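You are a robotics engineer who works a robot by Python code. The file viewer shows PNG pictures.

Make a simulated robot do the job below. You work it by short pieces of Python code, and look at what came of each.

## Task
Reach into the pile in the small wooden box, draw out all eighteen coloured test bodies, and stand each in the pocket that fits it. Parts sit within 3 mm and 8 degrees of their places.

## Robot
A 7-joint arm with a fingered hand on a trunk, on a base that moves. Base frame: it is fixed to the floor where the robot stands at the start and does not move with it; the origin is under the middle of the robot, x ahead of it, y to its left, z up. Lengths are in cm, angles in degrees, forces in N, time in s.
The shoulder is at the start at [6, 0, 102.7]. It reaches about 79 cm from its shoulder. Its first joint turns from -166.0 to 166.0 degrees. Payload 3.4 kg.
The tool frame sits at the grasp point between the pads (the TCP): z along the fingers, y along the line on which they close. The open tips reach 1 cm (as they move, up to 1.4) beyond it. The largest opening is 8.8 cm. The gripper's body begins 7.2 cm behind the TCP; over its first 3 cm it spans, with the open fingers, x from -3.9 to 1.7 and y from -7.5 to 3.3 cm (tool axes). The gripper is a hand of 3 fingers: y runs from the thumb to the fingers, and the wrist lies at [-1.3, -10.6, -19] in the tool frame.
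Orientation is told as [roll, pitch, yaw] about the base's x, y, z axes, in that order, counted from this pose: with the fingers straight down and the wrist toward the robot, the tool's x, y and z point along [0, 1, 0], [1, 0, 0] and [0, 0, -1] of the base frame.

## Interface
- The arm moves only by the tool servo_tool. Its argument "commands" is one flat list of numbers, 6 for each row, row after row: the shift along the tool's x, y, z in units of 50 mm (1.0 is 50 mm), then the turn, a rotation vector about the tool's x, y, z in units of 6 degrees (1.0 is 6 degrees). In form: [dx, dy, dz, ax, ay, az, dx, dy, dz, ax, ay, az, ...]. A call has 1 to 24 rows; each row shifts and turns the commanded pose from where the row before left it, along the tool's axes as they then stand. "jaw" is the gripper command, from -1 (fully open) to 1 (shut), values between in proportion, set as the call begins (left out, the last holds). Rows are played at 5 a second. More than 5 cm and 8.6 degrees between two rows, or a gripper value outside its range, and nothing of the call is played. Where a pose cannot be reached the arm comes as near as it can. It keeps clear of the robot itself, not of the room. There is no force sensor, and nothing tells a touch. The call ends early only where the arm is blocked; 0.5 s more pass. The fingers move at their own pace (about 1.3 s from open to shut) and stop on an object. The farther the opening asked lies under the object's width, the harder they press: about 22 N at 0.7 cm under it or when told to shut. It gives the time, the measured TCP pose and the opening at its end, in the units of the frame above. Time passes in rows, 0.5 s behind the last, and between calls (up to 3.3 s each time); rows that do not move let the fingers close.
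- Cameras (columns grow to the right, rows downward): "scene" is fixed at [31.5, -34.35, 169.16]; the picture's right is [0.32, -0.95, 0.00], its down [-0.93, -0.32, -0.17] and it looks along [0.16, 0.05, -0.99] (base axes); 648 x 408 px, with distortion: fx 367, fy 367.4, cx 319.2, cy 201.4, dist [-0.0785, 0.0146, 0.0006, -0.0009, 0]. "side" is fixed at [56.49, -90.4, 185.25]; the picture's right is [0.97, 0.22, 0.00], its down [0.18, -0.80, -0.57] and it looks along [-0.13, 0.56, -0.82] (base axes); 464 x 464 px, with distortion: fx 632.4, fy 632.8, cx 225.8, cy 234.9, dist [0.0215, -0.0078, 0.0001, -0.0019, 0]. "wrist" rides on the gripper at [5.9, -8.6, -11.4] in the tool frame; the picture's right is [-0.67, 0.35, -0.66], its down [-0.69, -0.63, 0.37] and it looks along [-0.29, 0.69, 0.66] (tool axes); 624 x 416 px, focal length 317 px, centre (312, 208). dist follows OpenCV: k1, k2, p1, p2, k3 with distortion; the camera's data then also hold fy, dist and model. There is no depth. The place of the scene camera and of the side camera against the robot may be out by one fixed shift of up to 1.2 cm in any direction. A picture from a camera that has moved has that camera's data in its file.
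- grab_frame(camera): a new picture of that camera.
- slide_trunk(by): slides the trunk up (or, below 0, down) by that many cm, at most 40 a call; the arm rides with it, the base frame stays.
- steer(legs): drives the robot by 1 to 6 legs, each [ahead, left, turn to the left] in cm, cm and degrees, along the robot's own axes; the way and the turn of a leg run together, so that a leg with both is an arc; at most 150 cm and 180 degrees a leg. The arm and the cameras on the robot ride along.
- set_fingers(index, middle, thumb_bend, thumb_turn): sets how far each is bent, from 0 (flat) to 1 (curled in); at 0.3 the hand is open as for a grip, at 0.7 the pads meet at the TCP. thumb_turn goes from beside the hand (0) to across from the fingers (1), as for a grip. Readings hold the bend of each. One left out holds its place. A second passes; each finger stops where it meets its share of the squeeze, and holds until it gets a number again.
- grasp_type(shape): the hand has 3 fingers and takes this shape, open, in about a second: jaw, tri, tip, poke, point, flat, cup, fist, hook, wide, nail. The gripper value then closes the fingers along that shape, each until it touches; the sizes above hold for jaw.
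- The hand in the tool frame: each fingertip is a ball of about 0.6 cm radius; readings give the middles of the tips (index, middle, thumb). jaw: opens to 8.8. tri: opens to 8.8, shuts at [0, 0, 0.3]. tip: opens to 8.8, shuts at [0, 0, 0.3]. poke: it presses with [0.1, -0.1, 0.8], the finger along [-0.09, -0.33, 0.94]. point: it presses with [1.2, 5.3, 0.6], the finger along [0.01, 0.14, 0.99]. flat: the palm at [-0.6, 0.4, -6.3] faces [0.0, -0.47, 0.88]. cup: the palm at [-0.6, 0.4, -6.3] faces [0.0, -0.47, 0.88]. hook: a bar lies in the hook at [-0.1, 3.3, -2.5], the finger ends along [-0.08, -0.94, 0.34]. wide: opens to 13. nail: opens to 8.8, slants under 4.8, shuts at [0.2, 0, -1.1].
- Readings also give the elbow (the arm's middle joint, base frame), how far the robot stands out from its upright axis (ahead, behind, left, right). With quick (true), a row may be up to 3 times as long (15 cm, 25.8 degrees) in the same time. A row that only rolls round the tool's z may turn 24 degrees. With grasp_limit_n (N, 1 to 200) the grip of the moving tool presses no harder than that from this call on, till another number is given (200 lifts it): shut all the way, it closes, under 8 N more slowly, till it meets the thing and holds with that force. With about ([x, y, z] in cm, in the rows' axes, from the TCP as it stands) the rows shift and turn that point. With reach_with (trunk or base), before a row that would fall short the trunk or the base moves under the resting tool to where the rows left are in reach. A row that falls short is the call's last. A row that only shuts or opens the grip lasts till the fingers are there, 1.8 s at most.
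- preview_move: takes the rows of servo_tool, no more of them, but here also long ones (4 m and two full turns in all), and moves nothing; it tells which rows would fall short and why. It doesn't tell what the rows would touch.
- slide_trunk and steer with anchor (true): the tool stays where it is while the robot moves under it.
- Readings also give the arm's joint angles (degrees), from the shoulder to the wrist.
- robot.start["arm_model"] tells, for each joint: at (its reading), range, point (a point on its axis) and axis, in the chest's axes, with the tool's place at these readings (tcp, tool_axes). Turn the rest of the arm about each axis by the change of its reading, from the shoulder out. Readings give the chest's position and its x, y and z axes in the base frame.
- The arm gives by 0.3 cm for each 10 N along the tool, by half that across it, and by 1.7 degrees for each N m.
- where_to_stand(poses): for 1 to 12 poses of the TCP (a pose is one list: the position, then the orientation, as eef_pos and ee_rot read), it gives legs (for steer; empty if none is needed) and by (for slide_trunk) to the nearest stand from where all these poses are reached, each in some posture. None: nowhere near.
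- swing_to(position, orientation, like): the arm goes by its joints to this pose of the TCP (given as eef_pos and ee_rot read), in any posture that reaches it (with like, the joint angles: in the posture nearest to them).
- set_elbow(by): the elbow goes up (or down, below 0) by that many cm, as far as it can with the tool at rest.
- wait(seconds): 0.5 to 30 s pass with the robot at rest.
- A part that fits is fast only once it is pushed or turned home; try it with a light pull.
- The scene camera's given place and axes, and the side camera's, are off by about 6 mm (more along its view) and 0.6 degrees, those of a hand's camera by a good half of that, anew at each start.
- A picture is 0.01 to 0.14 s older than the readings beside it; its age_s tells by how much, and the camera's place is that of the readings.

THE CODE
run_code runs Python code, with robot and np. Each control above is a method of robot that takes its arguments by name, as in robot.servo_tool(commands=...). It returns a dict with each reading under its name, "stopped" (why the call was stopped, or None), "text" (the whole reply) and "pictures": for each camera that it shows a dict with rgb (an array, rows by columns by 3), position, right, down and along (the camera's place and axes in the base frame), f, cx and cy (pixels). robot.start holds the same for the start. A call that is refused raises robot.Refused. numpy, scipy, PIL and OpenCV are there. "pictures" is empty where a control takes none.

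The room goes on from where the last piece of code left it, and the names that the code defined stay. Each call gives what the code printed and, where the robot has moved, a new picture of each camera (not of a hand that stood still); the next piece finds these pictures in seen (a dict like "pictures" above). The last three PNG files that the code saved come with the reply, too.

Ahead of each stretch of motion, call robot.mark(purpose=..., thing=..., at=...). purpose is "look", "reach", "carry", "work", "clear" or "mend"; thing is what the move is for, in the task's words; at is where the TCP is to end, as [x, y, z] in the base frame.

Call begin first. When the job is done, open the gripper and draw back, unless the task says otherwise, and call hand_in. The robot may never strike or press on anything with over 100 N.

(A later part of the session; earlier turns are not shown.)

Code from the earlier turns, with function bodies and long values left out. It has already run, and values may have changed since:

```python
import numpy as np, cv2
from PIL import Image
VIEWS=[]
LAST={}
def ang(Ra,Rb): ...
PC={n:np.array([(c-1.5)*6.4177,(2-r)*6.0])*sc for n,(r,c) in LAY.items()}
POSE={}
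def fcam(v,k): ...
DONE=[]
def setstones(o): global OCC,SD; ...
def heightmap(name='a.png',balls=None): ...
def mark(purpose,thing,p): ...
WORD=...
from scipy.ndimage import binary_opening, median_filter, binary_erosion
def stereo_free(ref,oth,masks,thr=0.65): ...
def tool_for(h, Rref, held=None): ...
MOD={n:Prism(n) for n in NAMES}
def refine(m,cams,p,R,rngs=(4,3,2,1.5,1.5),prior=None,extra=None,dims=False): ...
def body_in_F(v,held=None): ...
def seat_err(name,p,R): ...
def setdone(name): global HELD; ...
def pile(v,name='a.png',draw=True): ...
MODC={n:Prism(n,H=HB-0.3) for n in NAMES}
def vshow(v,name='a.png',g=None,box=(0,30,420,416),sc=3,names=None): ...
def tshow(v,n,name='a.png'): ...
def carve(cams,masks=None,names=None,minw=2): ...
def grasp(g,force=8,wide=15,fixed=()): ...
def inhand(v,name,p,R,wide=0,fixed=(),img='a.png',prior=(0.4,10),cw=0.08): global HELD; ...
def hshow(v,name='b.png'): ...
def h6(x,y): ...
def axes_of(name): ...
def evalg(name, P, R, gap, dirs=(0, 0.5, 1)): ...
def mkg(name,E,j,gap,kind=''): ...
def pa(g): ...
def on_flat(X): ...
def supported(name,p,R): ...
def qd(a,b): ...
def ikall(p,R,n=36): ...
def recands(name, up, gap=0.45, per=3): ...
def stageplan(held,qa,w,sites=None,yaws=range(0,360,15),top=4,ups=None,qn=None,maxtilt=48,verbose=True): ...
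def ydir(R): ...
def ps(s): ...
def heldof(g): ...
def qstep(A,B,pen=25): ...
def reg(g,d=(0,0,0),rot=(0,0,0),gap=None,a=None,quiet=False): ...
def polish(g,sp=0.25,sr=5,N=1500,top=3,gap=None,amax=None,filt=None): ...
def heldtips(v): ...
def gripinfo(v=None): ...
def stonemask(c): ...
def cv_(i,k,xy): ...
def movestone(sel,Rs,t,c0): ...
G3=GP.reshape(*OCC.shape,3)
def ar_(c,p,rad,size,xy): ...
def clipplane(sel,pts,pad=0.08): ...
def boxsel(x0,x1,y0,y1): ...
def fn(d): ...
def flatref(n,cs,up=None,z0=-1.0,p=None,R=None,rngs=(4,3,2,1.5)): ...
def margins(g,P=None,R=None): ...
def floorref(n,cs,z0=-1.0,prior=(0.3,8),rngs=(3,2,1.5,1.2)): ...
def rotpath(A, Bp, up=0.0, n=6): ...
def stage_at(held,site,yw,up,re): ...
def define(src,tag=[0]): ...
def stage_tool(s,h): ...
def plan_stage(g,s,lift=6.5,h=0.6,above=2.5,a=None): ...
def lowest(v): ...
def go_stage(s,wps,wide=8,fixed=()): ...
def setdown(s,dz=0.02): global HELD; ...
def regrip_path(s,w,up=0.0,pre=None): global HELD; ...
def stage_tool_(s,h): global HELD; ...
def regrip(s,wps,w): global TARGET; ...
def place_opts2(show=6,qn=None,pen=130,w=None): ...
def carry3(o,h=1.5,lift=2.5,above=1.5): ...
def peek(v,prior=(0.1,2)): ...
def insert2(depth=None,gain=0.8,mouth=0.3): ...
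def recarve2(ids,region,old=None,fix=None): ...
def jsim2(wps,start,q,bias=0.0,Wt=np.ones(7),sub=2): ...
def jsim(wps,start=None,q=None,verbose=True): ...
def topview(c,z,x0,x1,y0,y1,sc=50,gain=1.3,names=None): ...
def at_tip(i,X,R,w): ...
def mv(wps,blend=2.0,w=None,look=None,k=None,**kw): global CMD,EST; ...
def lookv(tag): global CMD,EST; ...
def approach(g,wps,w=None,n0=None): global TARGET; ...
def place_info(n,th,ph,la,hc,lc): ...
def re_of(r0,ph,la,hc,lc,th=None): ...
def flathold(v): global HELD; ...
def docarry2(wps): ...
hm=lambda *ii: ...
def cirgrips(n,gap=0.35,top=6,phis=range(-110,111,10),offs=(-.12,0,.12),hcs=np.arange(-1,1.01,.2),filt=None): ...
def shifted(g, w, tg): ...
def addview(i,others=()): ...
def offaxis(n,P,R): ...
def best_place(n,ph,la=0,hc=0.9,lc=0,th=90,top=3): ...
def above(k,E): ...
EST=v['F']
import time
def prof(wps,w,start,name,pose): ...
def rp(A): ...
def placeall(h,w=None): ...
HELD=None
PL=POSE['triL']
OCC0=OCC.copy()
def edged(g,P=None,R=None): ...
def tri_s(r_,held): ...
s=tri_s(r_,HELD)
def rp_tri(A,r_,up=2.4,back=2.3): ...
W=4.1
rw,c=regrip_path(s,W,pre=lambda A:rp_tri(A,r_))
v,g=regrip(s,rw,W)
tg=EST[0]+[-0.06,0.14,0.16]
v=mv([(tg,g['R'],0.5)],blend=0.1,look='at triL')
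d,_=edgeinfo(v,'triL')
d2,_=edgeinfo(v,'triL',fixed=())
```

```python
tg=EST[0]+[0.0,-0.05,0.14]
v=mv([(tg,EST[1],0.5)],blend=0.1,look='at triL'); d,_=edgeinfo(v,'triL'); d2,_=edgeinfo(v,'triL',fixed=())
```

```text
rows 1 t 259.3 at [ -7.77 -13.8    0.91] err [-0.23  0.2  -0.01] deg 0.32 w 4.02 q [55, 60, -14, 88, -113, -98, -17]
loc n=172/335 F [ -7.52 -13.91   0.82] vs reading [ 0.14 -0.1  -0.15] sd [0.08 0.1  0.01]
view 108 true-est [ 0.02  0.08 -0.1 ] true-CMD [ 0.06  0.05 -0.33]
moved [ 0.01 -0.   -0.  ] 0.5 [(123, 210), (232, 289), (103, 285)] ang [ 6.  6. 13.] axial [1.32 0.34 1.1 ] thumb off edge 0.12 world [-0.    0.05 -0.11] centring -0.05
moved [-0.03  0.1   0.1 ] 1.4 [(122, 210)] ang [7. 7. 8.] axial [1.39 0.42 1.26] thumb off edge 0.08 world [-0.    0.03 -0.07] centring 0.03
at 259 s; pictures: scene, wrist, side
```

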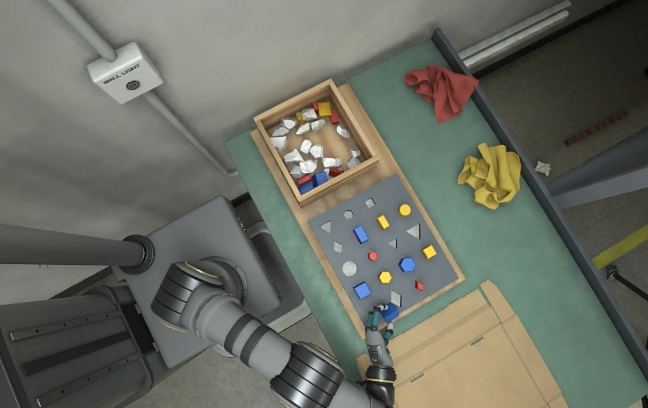

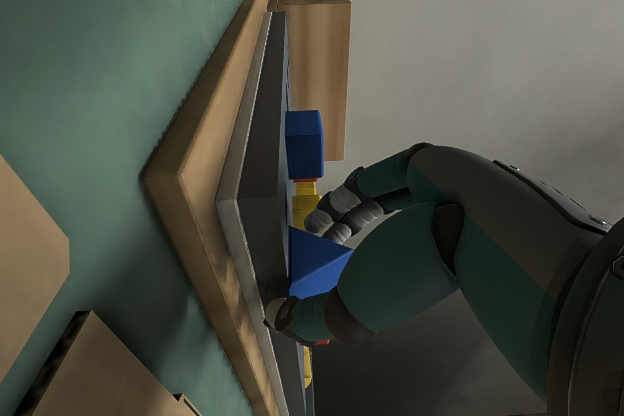

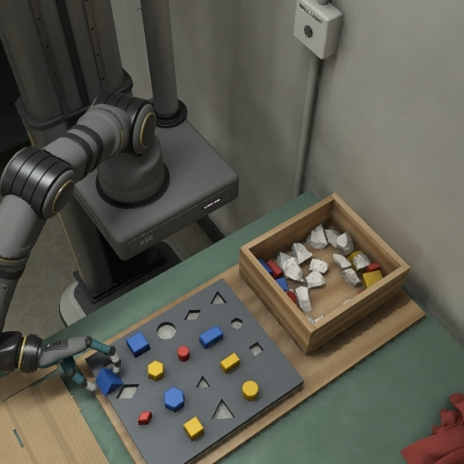

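```python
v=grasp(g,force=5,wide=5,fixed=['side','scene']); lowest(v)
def thumboff():
    n,p,R=HELD; m=MODC[n]; T=(np.array(LAST['fingertips'])-p)@R; V=m.pg[np.linalg.norm(m.pg-T[2,:2],axis=1).argmin()]; b=V/np.linalg.norm(V); l=np.array([-b[1],b[0]]); print('lateral of tips from the bisector',T[:,:2]@l,'axial',T[:,2],'thumb beyond edge %.2f'%((T[2,:2]-V)@b))
thumboff()
```

```text
grip t 260.4 w 3.11 [[0.44, 2.1, 0.25], [-0.96, 2.06, 0.24], [0.05, -2.13, 0.17]] [0.56, 0.57, 0.55, 1.0]
loc n=184/338 F [ -7.54 -13.94   0.86] vs reading [ 0.13 -0.11 -0.13] sd [0.08 0.09 0.01]
view 109 true-est [-0.02 -0.02  0.04] true-CMD [ 0.03  0.02 -0.29]
inhand [-0.9   0.62  0.85] shift [0.03 0.13 0.02] rot [ 1.14 -0.54  1.01] [(119, 210), (240, 289), (105, 285)] gaps [-0.01  0.1  -0.08]
tips in body [[-0.78, 1.69, 1.39], [0.21, 1.8, 0.41], [0.11, -2.72, 1.07]] axis in tool [ 0.71  0.   -0.7 ] tips [[0.44, 2.1, 0.25], [-0.96, 2.06, 0.24], [0.05, -2.13, 0.17]]
body at [ -6.3  -13.39   1.13] lowest 0.01 up [0.87 0.5  0.  ]
lateral of tips from the bisector [-0.67  0.32  0.11] axial [1.38 0.39 1.14] thumb beyond edge 0.53
at 260 s; pictures: scene, wrist, side, a.png
```

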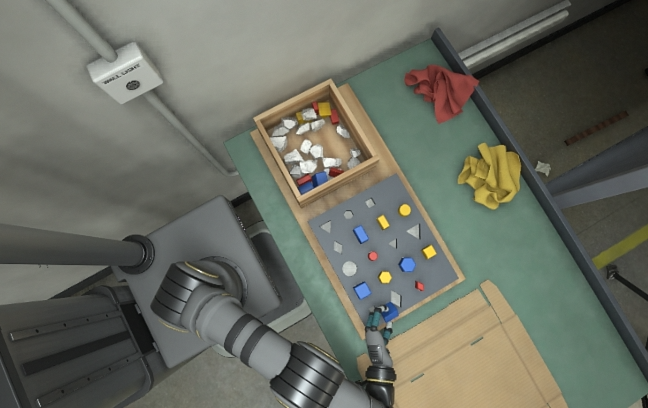

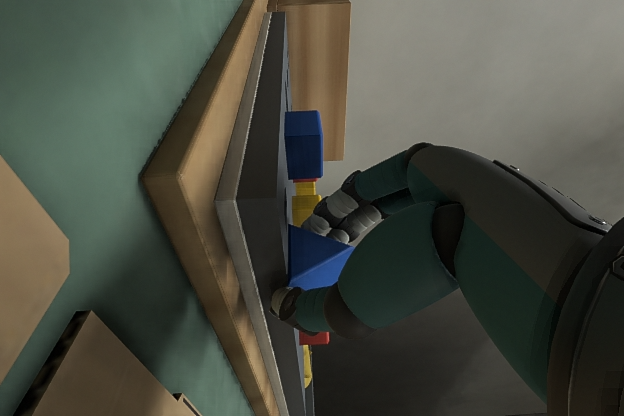

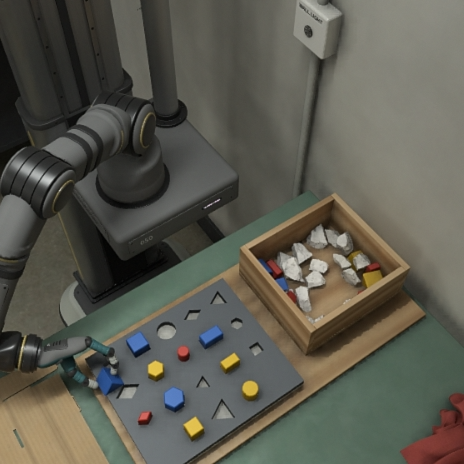

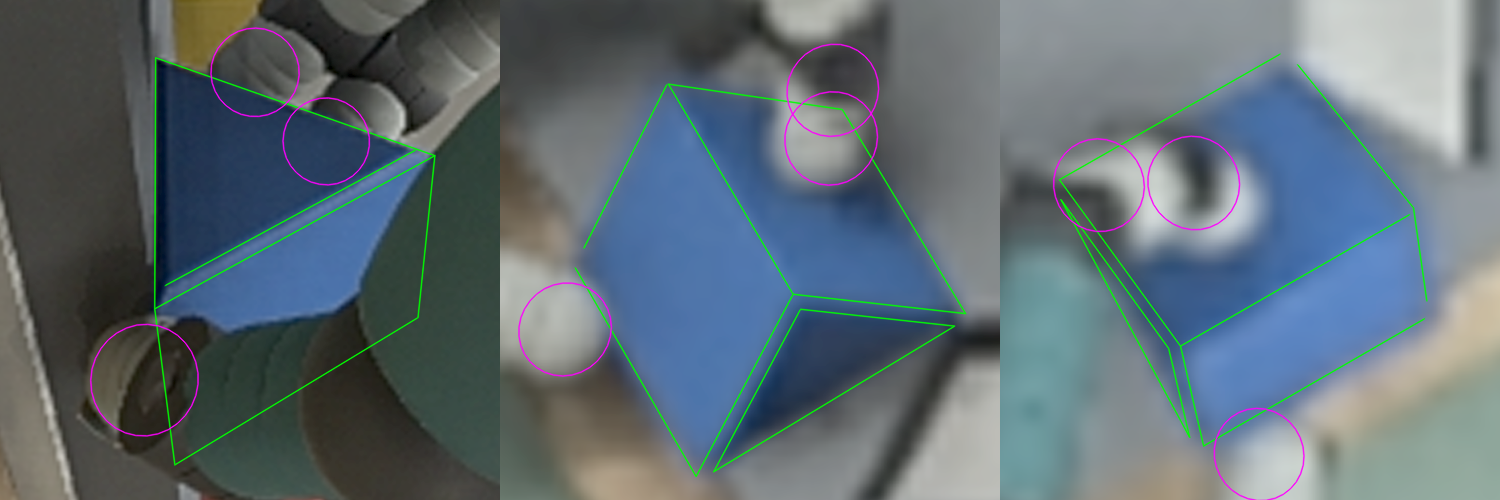

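```python
H0=HELD; mark('carry',WORD['triL'],np.r_[PC['triL'],2.0]); v=mv([(EST[0]+[0,0,1.2],EST[1],0.7)],blend=0.1,look='lift triL'); print(LAST['fingertips']); inhand(v,'triL',H0[1],H0[2],wide=5,cw=0.3,prior=(0.3,8),fixed=['side','scene']); thumboff(); lowest(v)
```

```text
rows 2 t 261.3 at [ -7.49 -13.89   2.03] err [ 0.05  0.05 -0.03] deg 0.29 w 2.98 q [54, 58, -15, 89, -114, -99, -16]
loc n=274/372 F [ -7.64 -13.98   2.01] vs reading [-0.06 -0.14 -0.09] sd [0.06 0.07 0.01]
view 110 true-est [-0.1  -0.04 -0.05] true-CMD [-0.06 -0.02 -0.34]
[[0.44, 2.1, 0.25], [-0.93, 2.05, 0.3], [0.05, -2.13, 0.17]]
inhand [-0.85  0.57  0.93] shift [ 0.05 -0.06  0.09] rot [-0.01  2.57  0.98] [(123, 210), (246, 285), (118, 285)] gaps [ 0.02  0.16 -0.1 ]
lateral of tips from the bisector [-0.66  0.31  0.18] axial [1.4  0.43 1.13] thumb beyond edge 0.48
body at [ -6.37 -13.44   2.18] lowest 0.96 up [0.86 0.51 0.05]
at 261 s; pictures: scene, wrist, side, a.png
```

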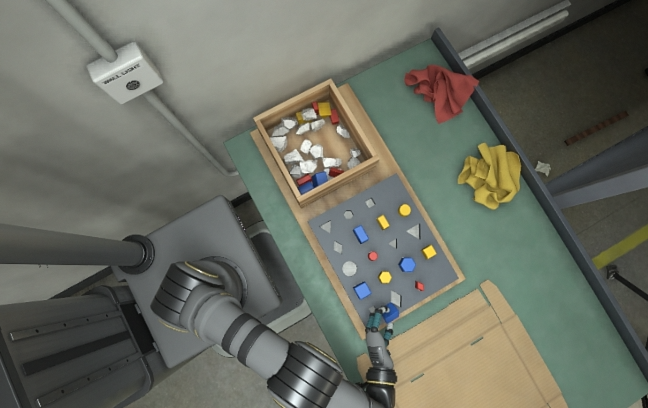

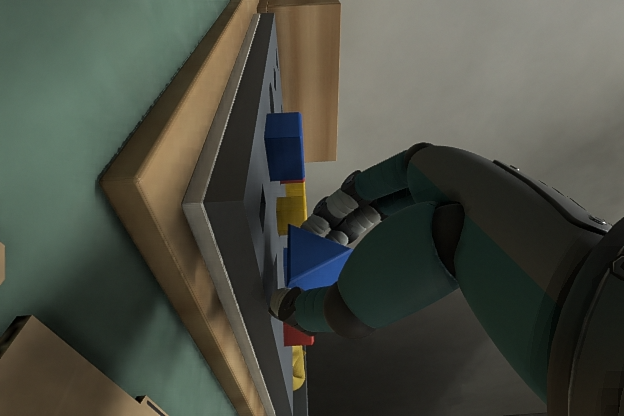

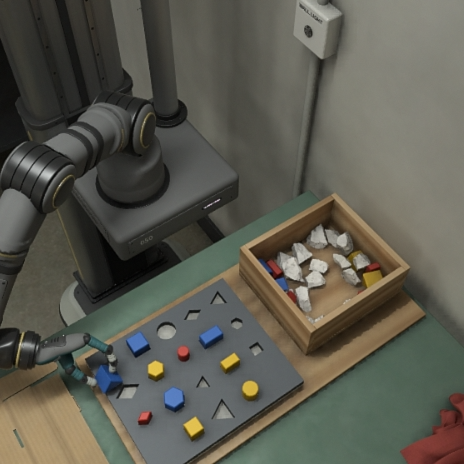

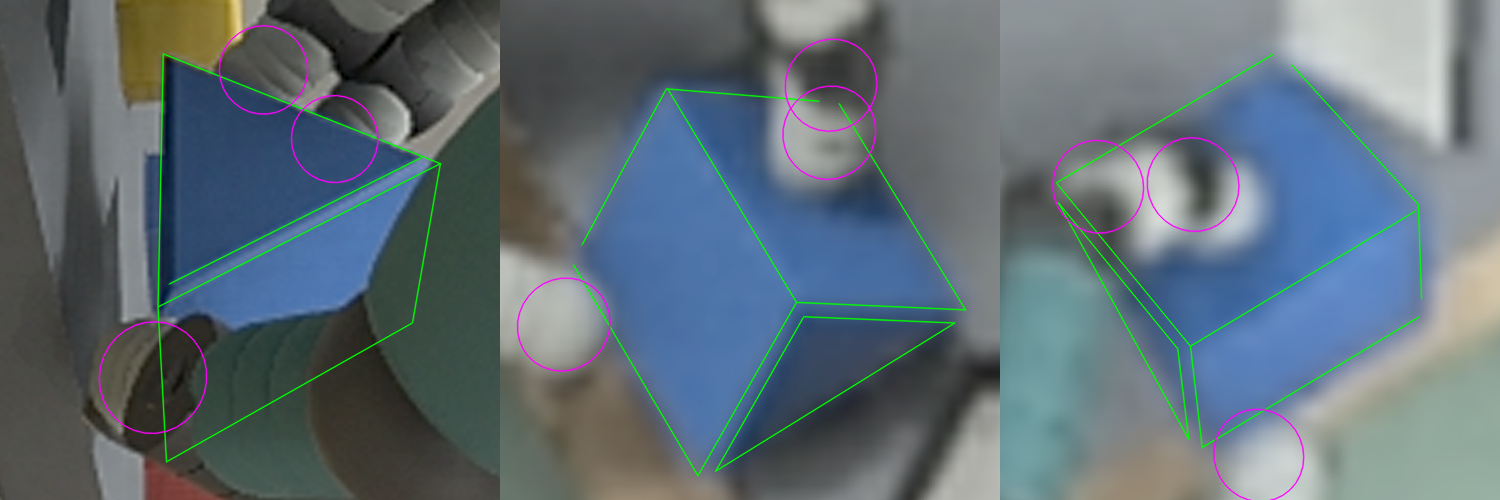

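```python
O=place_opts2(w=4.05); wps=carry3(O[0],lift=2.0)
```

```text
k 2 cost 169 clr 0.72 (far 3.8 bodies 0.7) ydir -23 tilt 43 turn 118 [31, 41, -1, 111, -71, -41, 89]
k 1 cost 291 clr 1.22 (far 2.2 bodies 1.2) ydir -143 tilt 43 turn 159 [-6, 60, 2, 74, 127, -80, 13]
depth -1.22
transit up,d4,pw (12, 10, 0.7) clear 1.9 len 23 zmax 9.1
{'static': '0.75@0/95 s2', 'bodies': '3.80@0/95 s68', 'stones': '21.16@94/95 s2', 'held': [1.9, 3.8, 5.5, 6.2, 6.5, 6.6, 6.4, 6.2, 6.0, 3.3, 2.9, 2.6, 2.3, 2.5, 2.5, 2.0, 2.1, 2.3, 1.5]}
jsim step 8 travel [22, 29, 19, 25, 39, 62, 113] end [33, 36, 1, 113, -76, -39, 94] margin 15 |q6|min 39 arm clr 2.0 elbow [-23.   1.  42.]
every row is in reach
rows 19
at 261 s; pictures: scene, wrist, side
```

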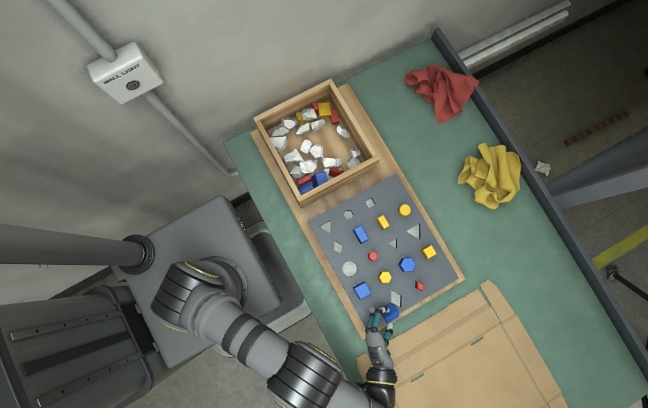

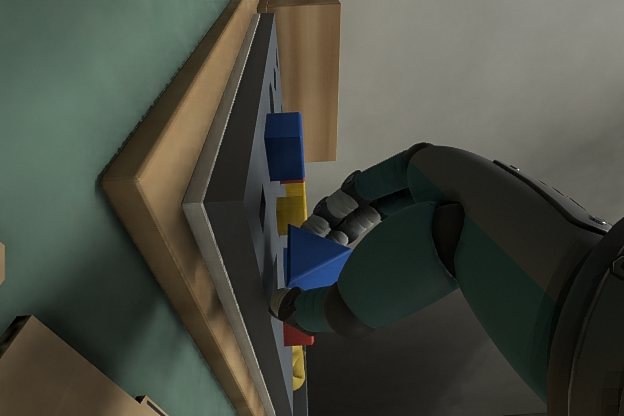

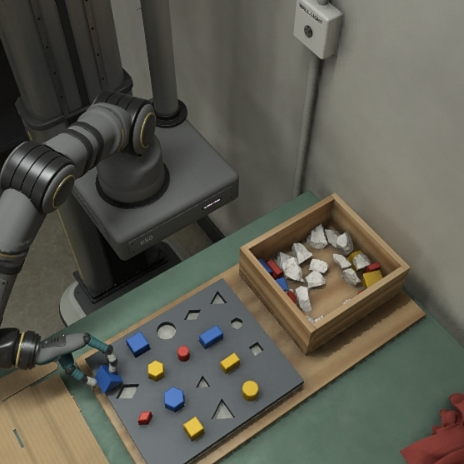

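```python
v=docarry2(wps); print(LAST['fingertips'])
```

```text
rows 19 t 265.7 at [8.84 0.55 4.38] err [ 0.04  0.32 -0.17] deg 0.58 w 2.98 q [25, 36, -7, 113, -73, -42, 95]
loc n=91/98 F [8.82 0.52 4.63] vs reading [0.04 0.   0.21] sd [0.03 0.02 0.06]
view 111 true-est [-0.02 -0.02  0.25] true-CMD [ 0.    0.3  -0.03]
peek shift [ 0.03 -0.01  0.03] rot [ 0.42  1.26 -0.71] [(116, 210)] median px 0.16
triL foot off [0.01 0.28] foot z 1.58 tilt 0.6 yaw 0.1
[[0.44, 2.1, 0.25], [-0.93, 2.05, 0.3], [0.05, -2.13, 0.17]]
at 266 s; pictures: scene, wrist, side, b.png
```

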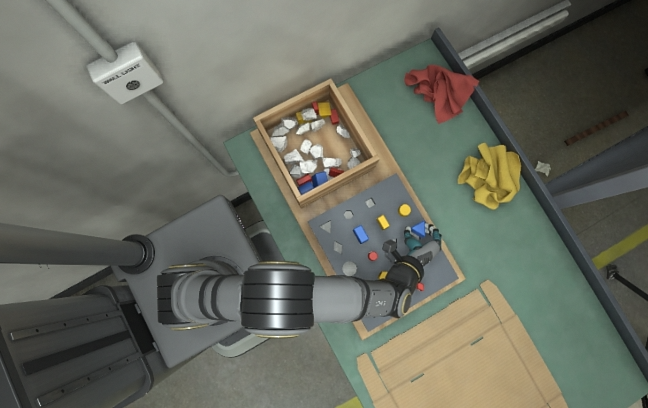

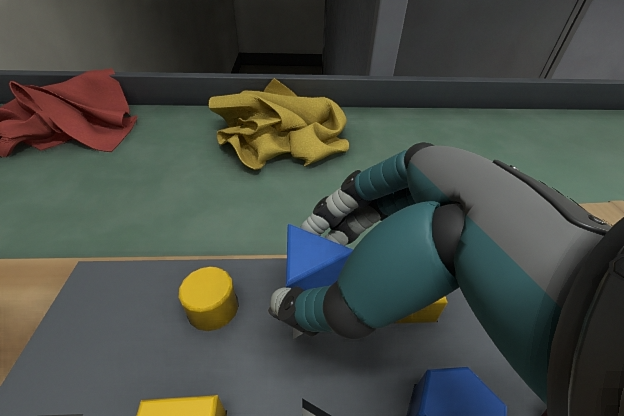

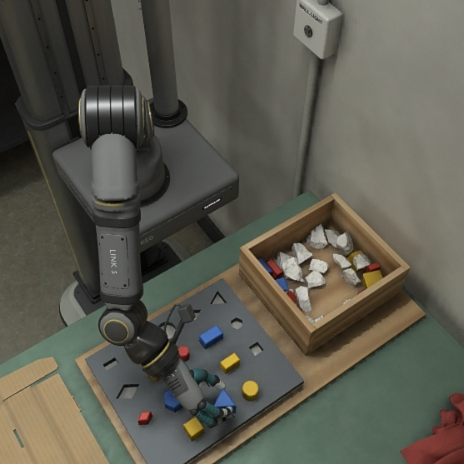

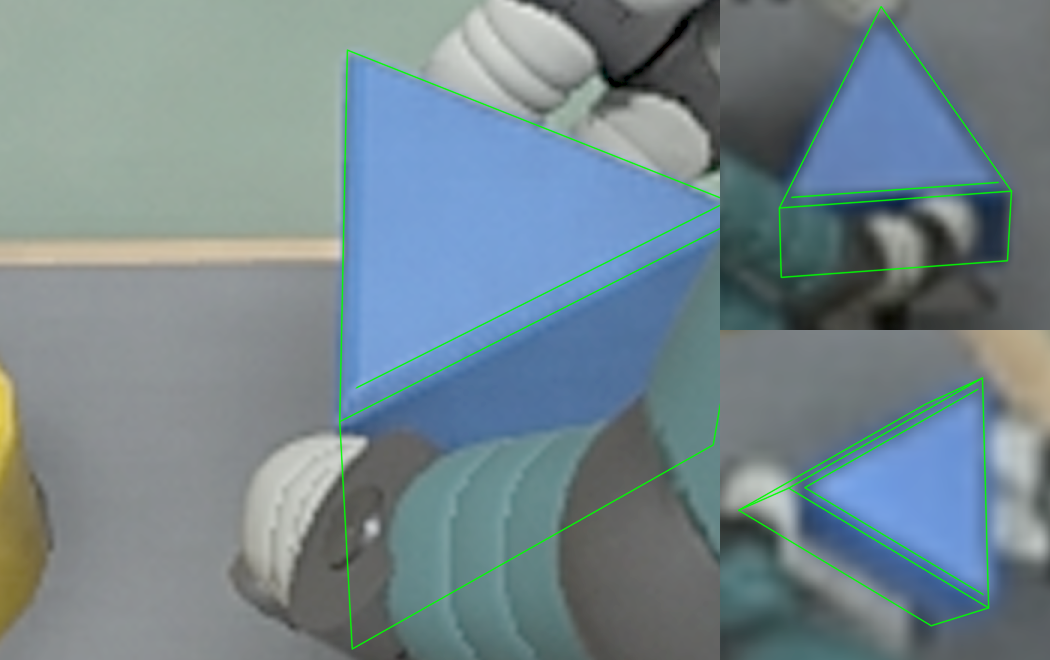

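```python
H0=HELD; inhand(v,'triL',H0[1],H0[2],wide=0,cw=0.4,prior=(0.1,2.5),fixed=['side','scene'],img=None); thumboff(); seat_err('triL',*body_in_F(v))
p,R=body_in_F(v); p2,R2,sc=refine(MOD['triL'],[fcam(v,'side'),fcam(v,'scene')],p,R,rngs=(2,1.5,1.2),prior=(0.3,1.0)); print('fixed only',p2-p,ang(R,R2),sc)
for n in ('cirM','recM','hexL','sqM'):
    p2,R2,sc=refine(MOD[n],[fcam(v,'side'),fcam(v,'scene')],*POSE[n],rngs=(2,1.5,1.2),prior=(0.3,1.0)); print(n,p2-POSE[n][0],sc)
Image.fromarray(cv2.resize(np.clip(v['cam'].rgb*1.0,0,255).astype(np.uint8),None,fx=2,fy=2)).save('a.png'); vshow(v,box=(0,200,520,416),sc=2.8,names=DONE)
```

```text
inhand [-0.84  0.59  0.98] shift [0.01 0.03 0.05] rot [-0.04  0.96 -0.95] [(117, 210), (82, 210), (113, 297)] gaps [ 0.02  0.14 -0.09]
lateral of tips from the bisector [-0.62  0.36  0.18] axial [1.4  0.45 1.19] thumb beyond edge 0.49
triL foot off [0.08 0.32] foot z 1.55 tilt 0.7 yaw 0.6
fixed only [ 0.13 -0.2   0.05] 0.9074790331809857 [(96, 210), (156, 297)]
cirM [ 0.02 -0.03  0.08] [(71, 126), (51, 126)]
recM [ 0.16 -0.04  0.13] [(127, 229), (107, 178)]
hexL [ 0.11 -0.06 -0.06] [(98, 285), (0, 229)]
sqM [-0.08  0.05 -0.03] [(145, 237), (0, 237)]
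at 266 s; pictures: a.png
```

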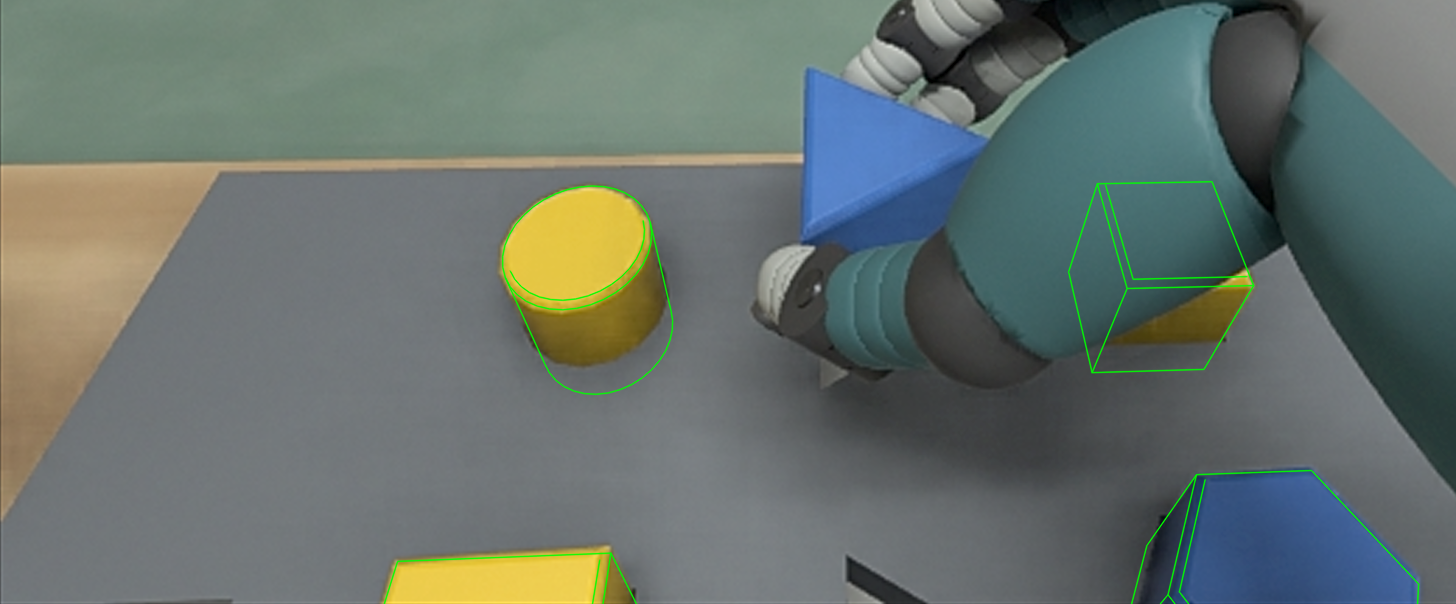

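```python
P1,R1=tool_for(0.3,EST[1]); P1=P1+[-0.02,0.04,0]; print(P1-EST[0],ang(R1,EST[1]))
v=mv([(P1,R1,0.6)],blend=1,look='mouth triL'); peek(v); seat_err('triL',*body_in_F(v))
p,R=body_in_F(v); p2,R2,sc=refine(MOD['triL'],[fcam(v,'side'),fcam(v,'scene')],p,R,rngs=(2,1.5,1.2),prior=(0.3,1.0)); print('fixed only',p2-p,ang(R,R2),sc); seat_err('triL',p2,R2); hshow(v)
```

```text
[-0.06 -0.27 -1.24] 0.8926748842861677
rows 3 t 266.6 at [8.87 0.12 3.34] err [ 0.12 -0.13 -0.04] deg 0.54 w 2.98 q [25, 38, -7, 112, -72, -42, 94]
loc n=91/95 F [8.82 0.21 3.48] vs reading [-0.    0.06  0.1 ] sd [0.02 0.02 0.06]
view 112 true-est [ 0.07 -0.04  0.1 ] true-CMD [0.07 0.19 0.07]
peek shift [ 0.01 -0.01 -0.01] rot [0.02 0.3  0.01] [(115, 210)] median px 0.10
triL foot off [0.06 0.  ] foot z 0.40 tilt 0.2 yaw 0.1
fixed only [ 0.12 -0.2   0.  ] 0.8194056260138227 [(88, 210), (157, 297)]
triL foot off [ 0.18 -0.22] foot z 0.40 tilt 0.6 yaw 0.4
at 267 s; pictures: scene, wrist, side, b.png
```

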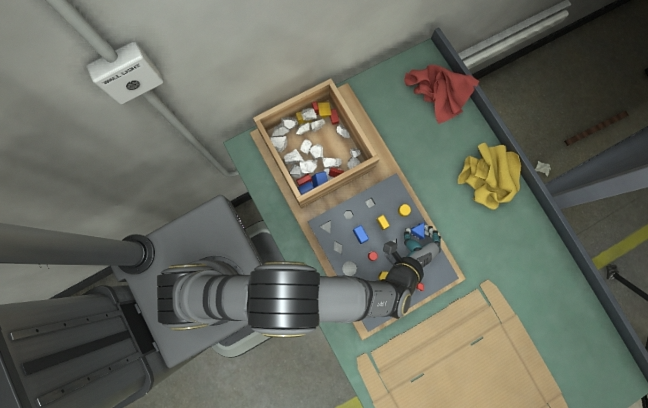

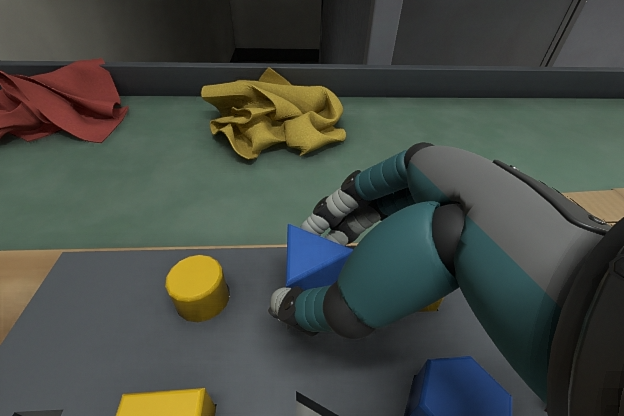

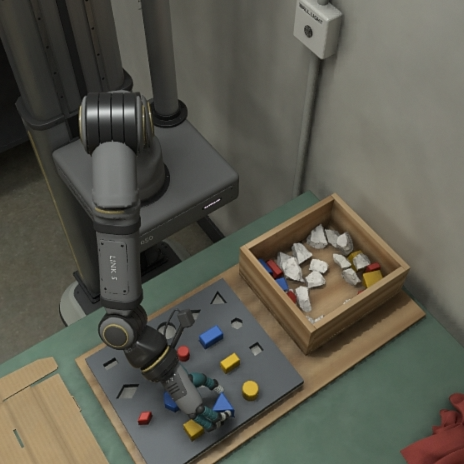

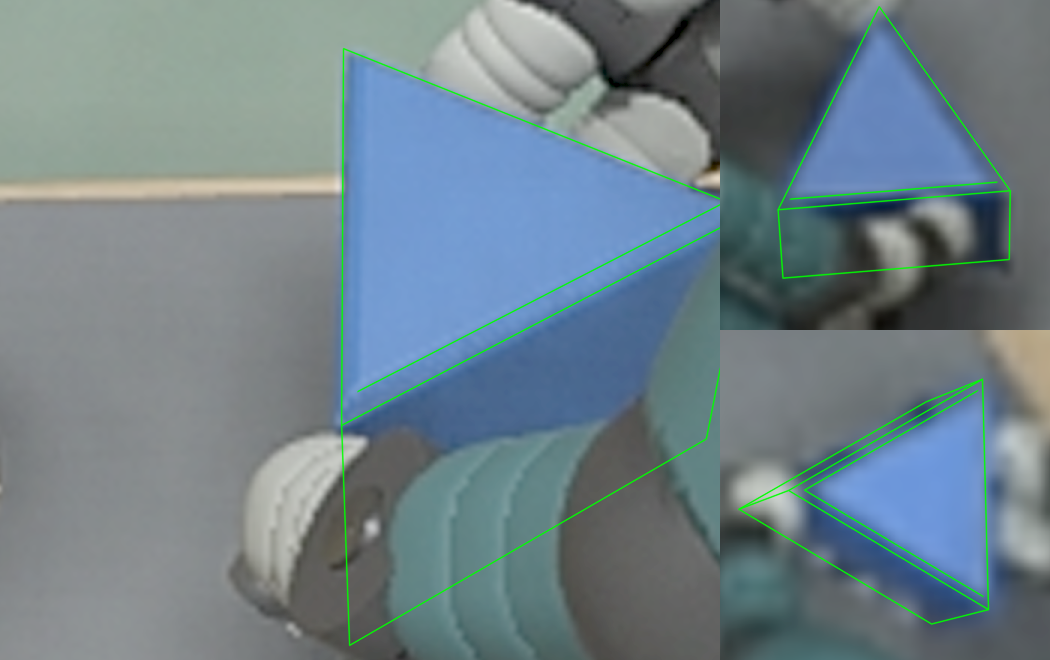

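```python
P1,R1=tool_for(0.2,EST[1]); off=np.array([-0.04,0.07,0]); P2=tool_for(-0.35,EST[1])[0]
v=mv([(P1+off,R1,0.2),(P2+off,R1,0.3)],blend=1,look='in triL'); peek(v); seat_err('triL',*body_in_F(v)); print(LAST['fingertips'])
```

```text
rows 4 t 267.9 at [8.77 0.13 2.41] err [ 0.03 -0.15 -0.32] deg 0.17 w 2.98 q [25, 40, -7, 112, -70, -42, 92]
loc n=89/94 F [8.7  0.23 2.51] vs reading [-0.06  0.09  0.08] sd [0.02 0.02 0.06]
view 113 true-est [-0.07  0.1   0.1 ] true-CMD [ 0.03  0.1  -0.16]
peek shift [ 0.03 -0.02  0.  ] rot [ 0.3   1.31 -0.09] [(147, 297)] median px 0.15
triL foot off [-0.07  0.01] foot z -0.57 tilt 0.2 yaw 0.1
[[0.44, 2.1, 0.25], [-0.93, 2.05, 0.3], [0.05, -2.13, 0.17]]
at 268 s; pictures: scene, wrist, side
```

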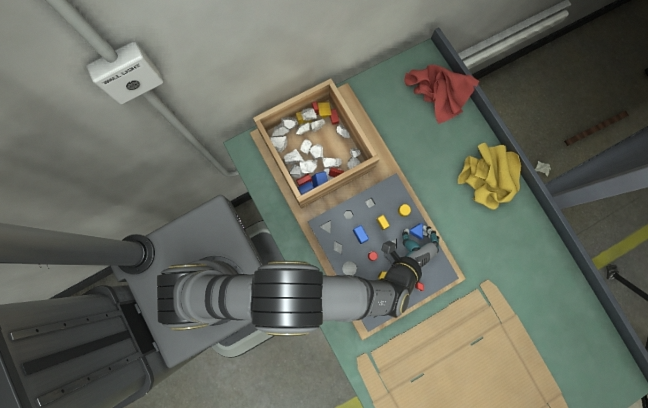

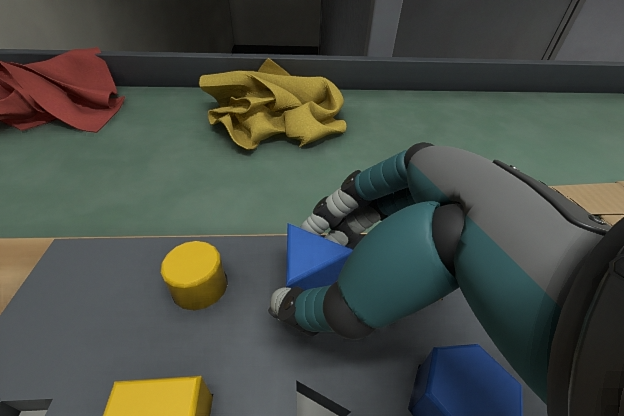

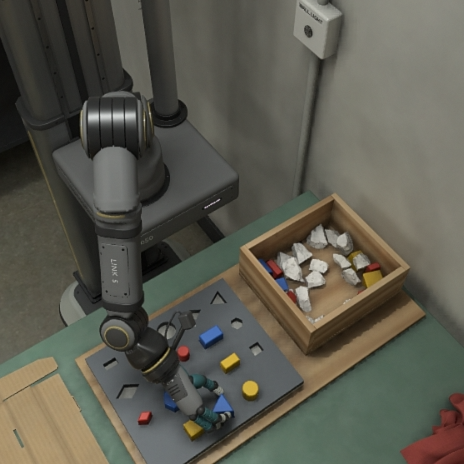

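```python
v=mv([(EST[0]+[0.03,0,-0.62],EST[1],0.4)],blend=1,look='in triL'); peek(v); seat_err('triL',*body_in_F(v)); hshow(v)
```

```text
rows 3 t 268.9 at [8.85 0.15 1.84] err [ 0.12 -0.08 -0.05] deg 0.07 w 2.95 q [25, 41, -7, 112, -70, -42, 91]
loc n=83/88 F [8.76 0.24 1.94] vs reading [-0.08  0.13  0.09] sd [0.02 0.02 0.06]
view 114 true-est [0.03 0.   0.05] true-CMD [ 0.05  0.11 -0.11]
peek shift [0.01 0.   0.02] rot [ 0.21  0.64 -0.  ] [(120, 210)] median px 0.11
triL foot off [-0.02  0.02] foot z -1.14 tilt 0.2 yaw 0.1
at 269 s; pictures: scene, wrist, side, b.png
```

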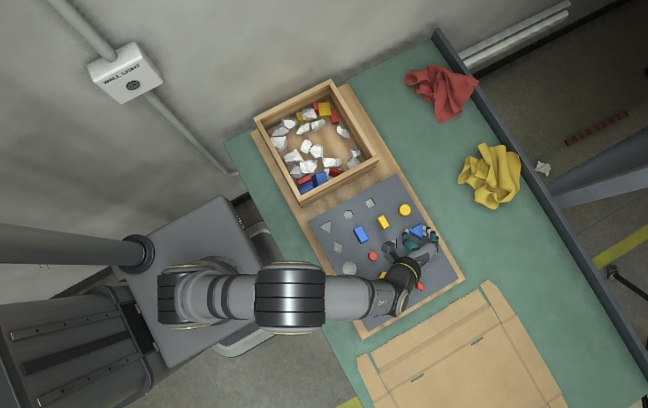

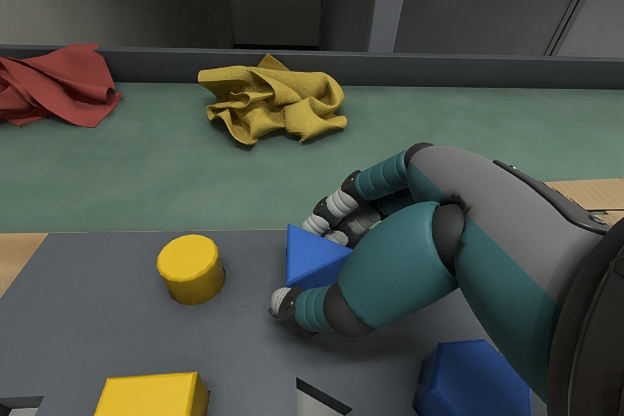

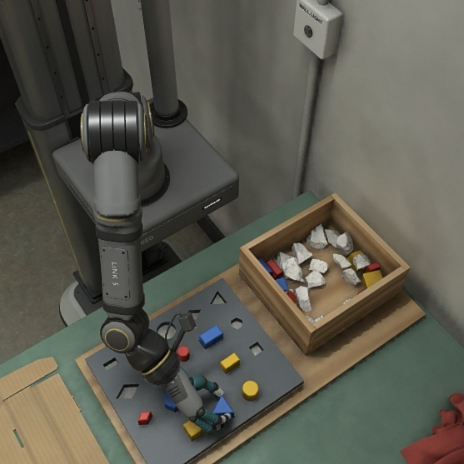

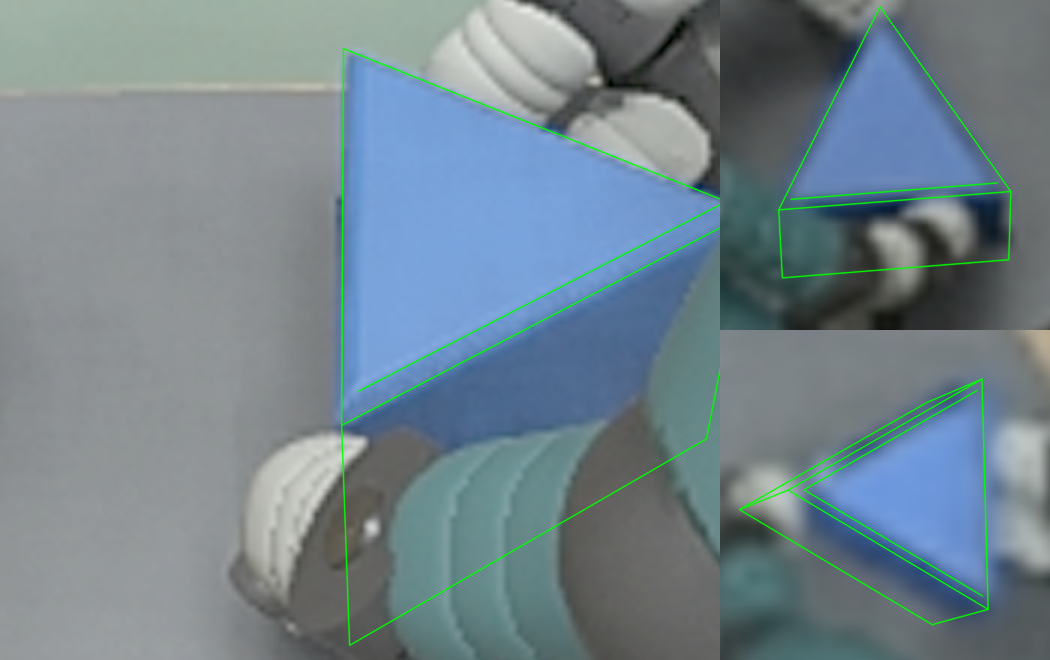

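```python
setdone('triL'); FIX=[fcam(v,'side'),fcam(v,'scene')]
print(hasattr(VIEWS[102]['cam'],'poses'), list(getattr(VIEWS[102]['cam'],'poses',{})))
for i in (101,102,103): VIEWS[i]['cam'].poses={n:POSE[n] for n in POSE if n not in DONE}; VIEWS[i]['cam'].poses['triL']=(np.array([2.62,28.62,0.11]),PL[1])
new=carve([VIEWS[i]['cam'] for i in (101,102,103)]+FIX,hm(101,102,103)+[None,None],minw=2)
mvd=boxsel(-6.2,0.2,27.2,34.4)&(G3[...,2]<1.35)
setstones(binary_opening(new&(OCC0|mvd),np.ones((3,3,3)))); heightmap('b.png'); pile(v)
```

```text
False []
at 269 s; pictures: b.png, a.png
```

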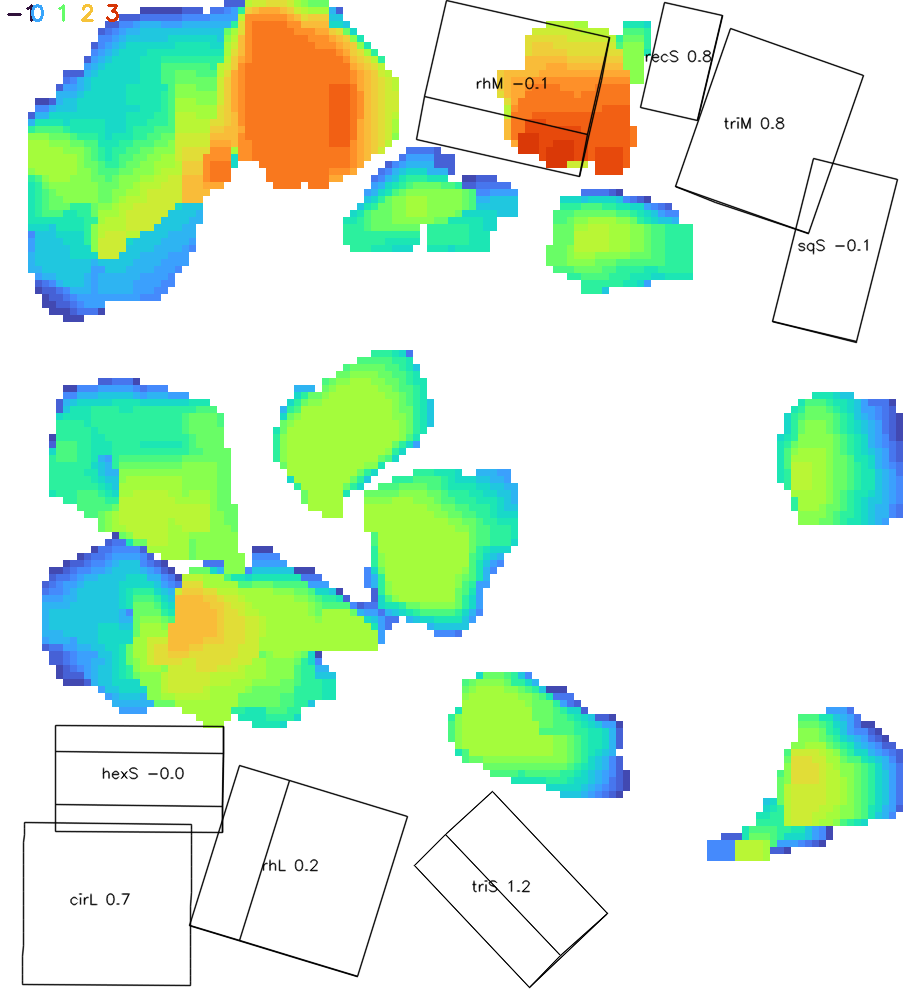

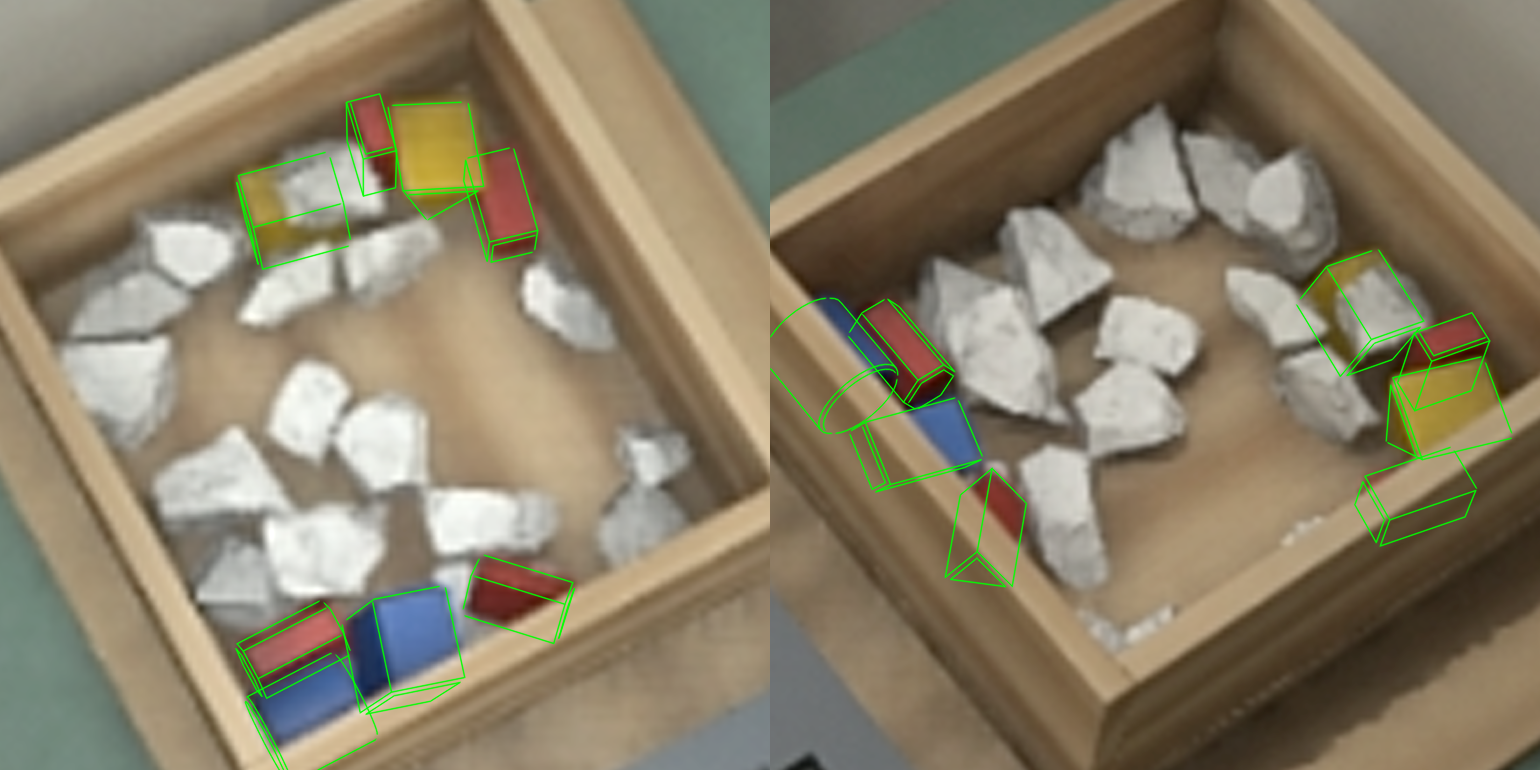

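```python
C_=lambda i:VIEWS[i]['cam']
for i in (81,92,96,98,100): print(i,list(getattr(C_(i),'poses',{}))[:12])
t0=time.time()
stereo_free(C_(102),[C_(103),C_(104)],hm(103,104)); stereo_free(C_(92),[C_(93),C_(81)],hm(93,81)); stereo_free(C_(81),[C_(82),C_(92)],hm(82,92)); stereo_free(C_(101),[C_(99),C_(98)],hm(99,98)); print(time.time()-t0)
def showfree(i):
    c=C_(i); H,W=c.rgb.shape[:2]; uv=np.stack(np.meshgrid(np.arange(W),np.arange(H)),-1); z=c.p[2]+c.ray(uv)[...,2]*c.free; im=c.rgb.copy(); k=c.free>0
    col=cv2.applyColorMap(np.clip((z+1)/4.6*255,0,255).astype(np.uint8),cv2.COLORMAP_TURBO)[...,::-1]; im[k]=(0.45*im[k]+0.55*col[k]).astype(np.uint8); return cv2.resize(im[:,:440],None,fx=1.6,fy=1.6)
Image.fromarray(np.vstack([np.hstack([showfree(102),showfree(92)]),np.hstack([showfree(81),showfree(101)])])).save('a.png')
```

```text
81 []
92 []
96 []
98 []
100 []
19.41449785232544
at 269 s; pictures: a.png
```

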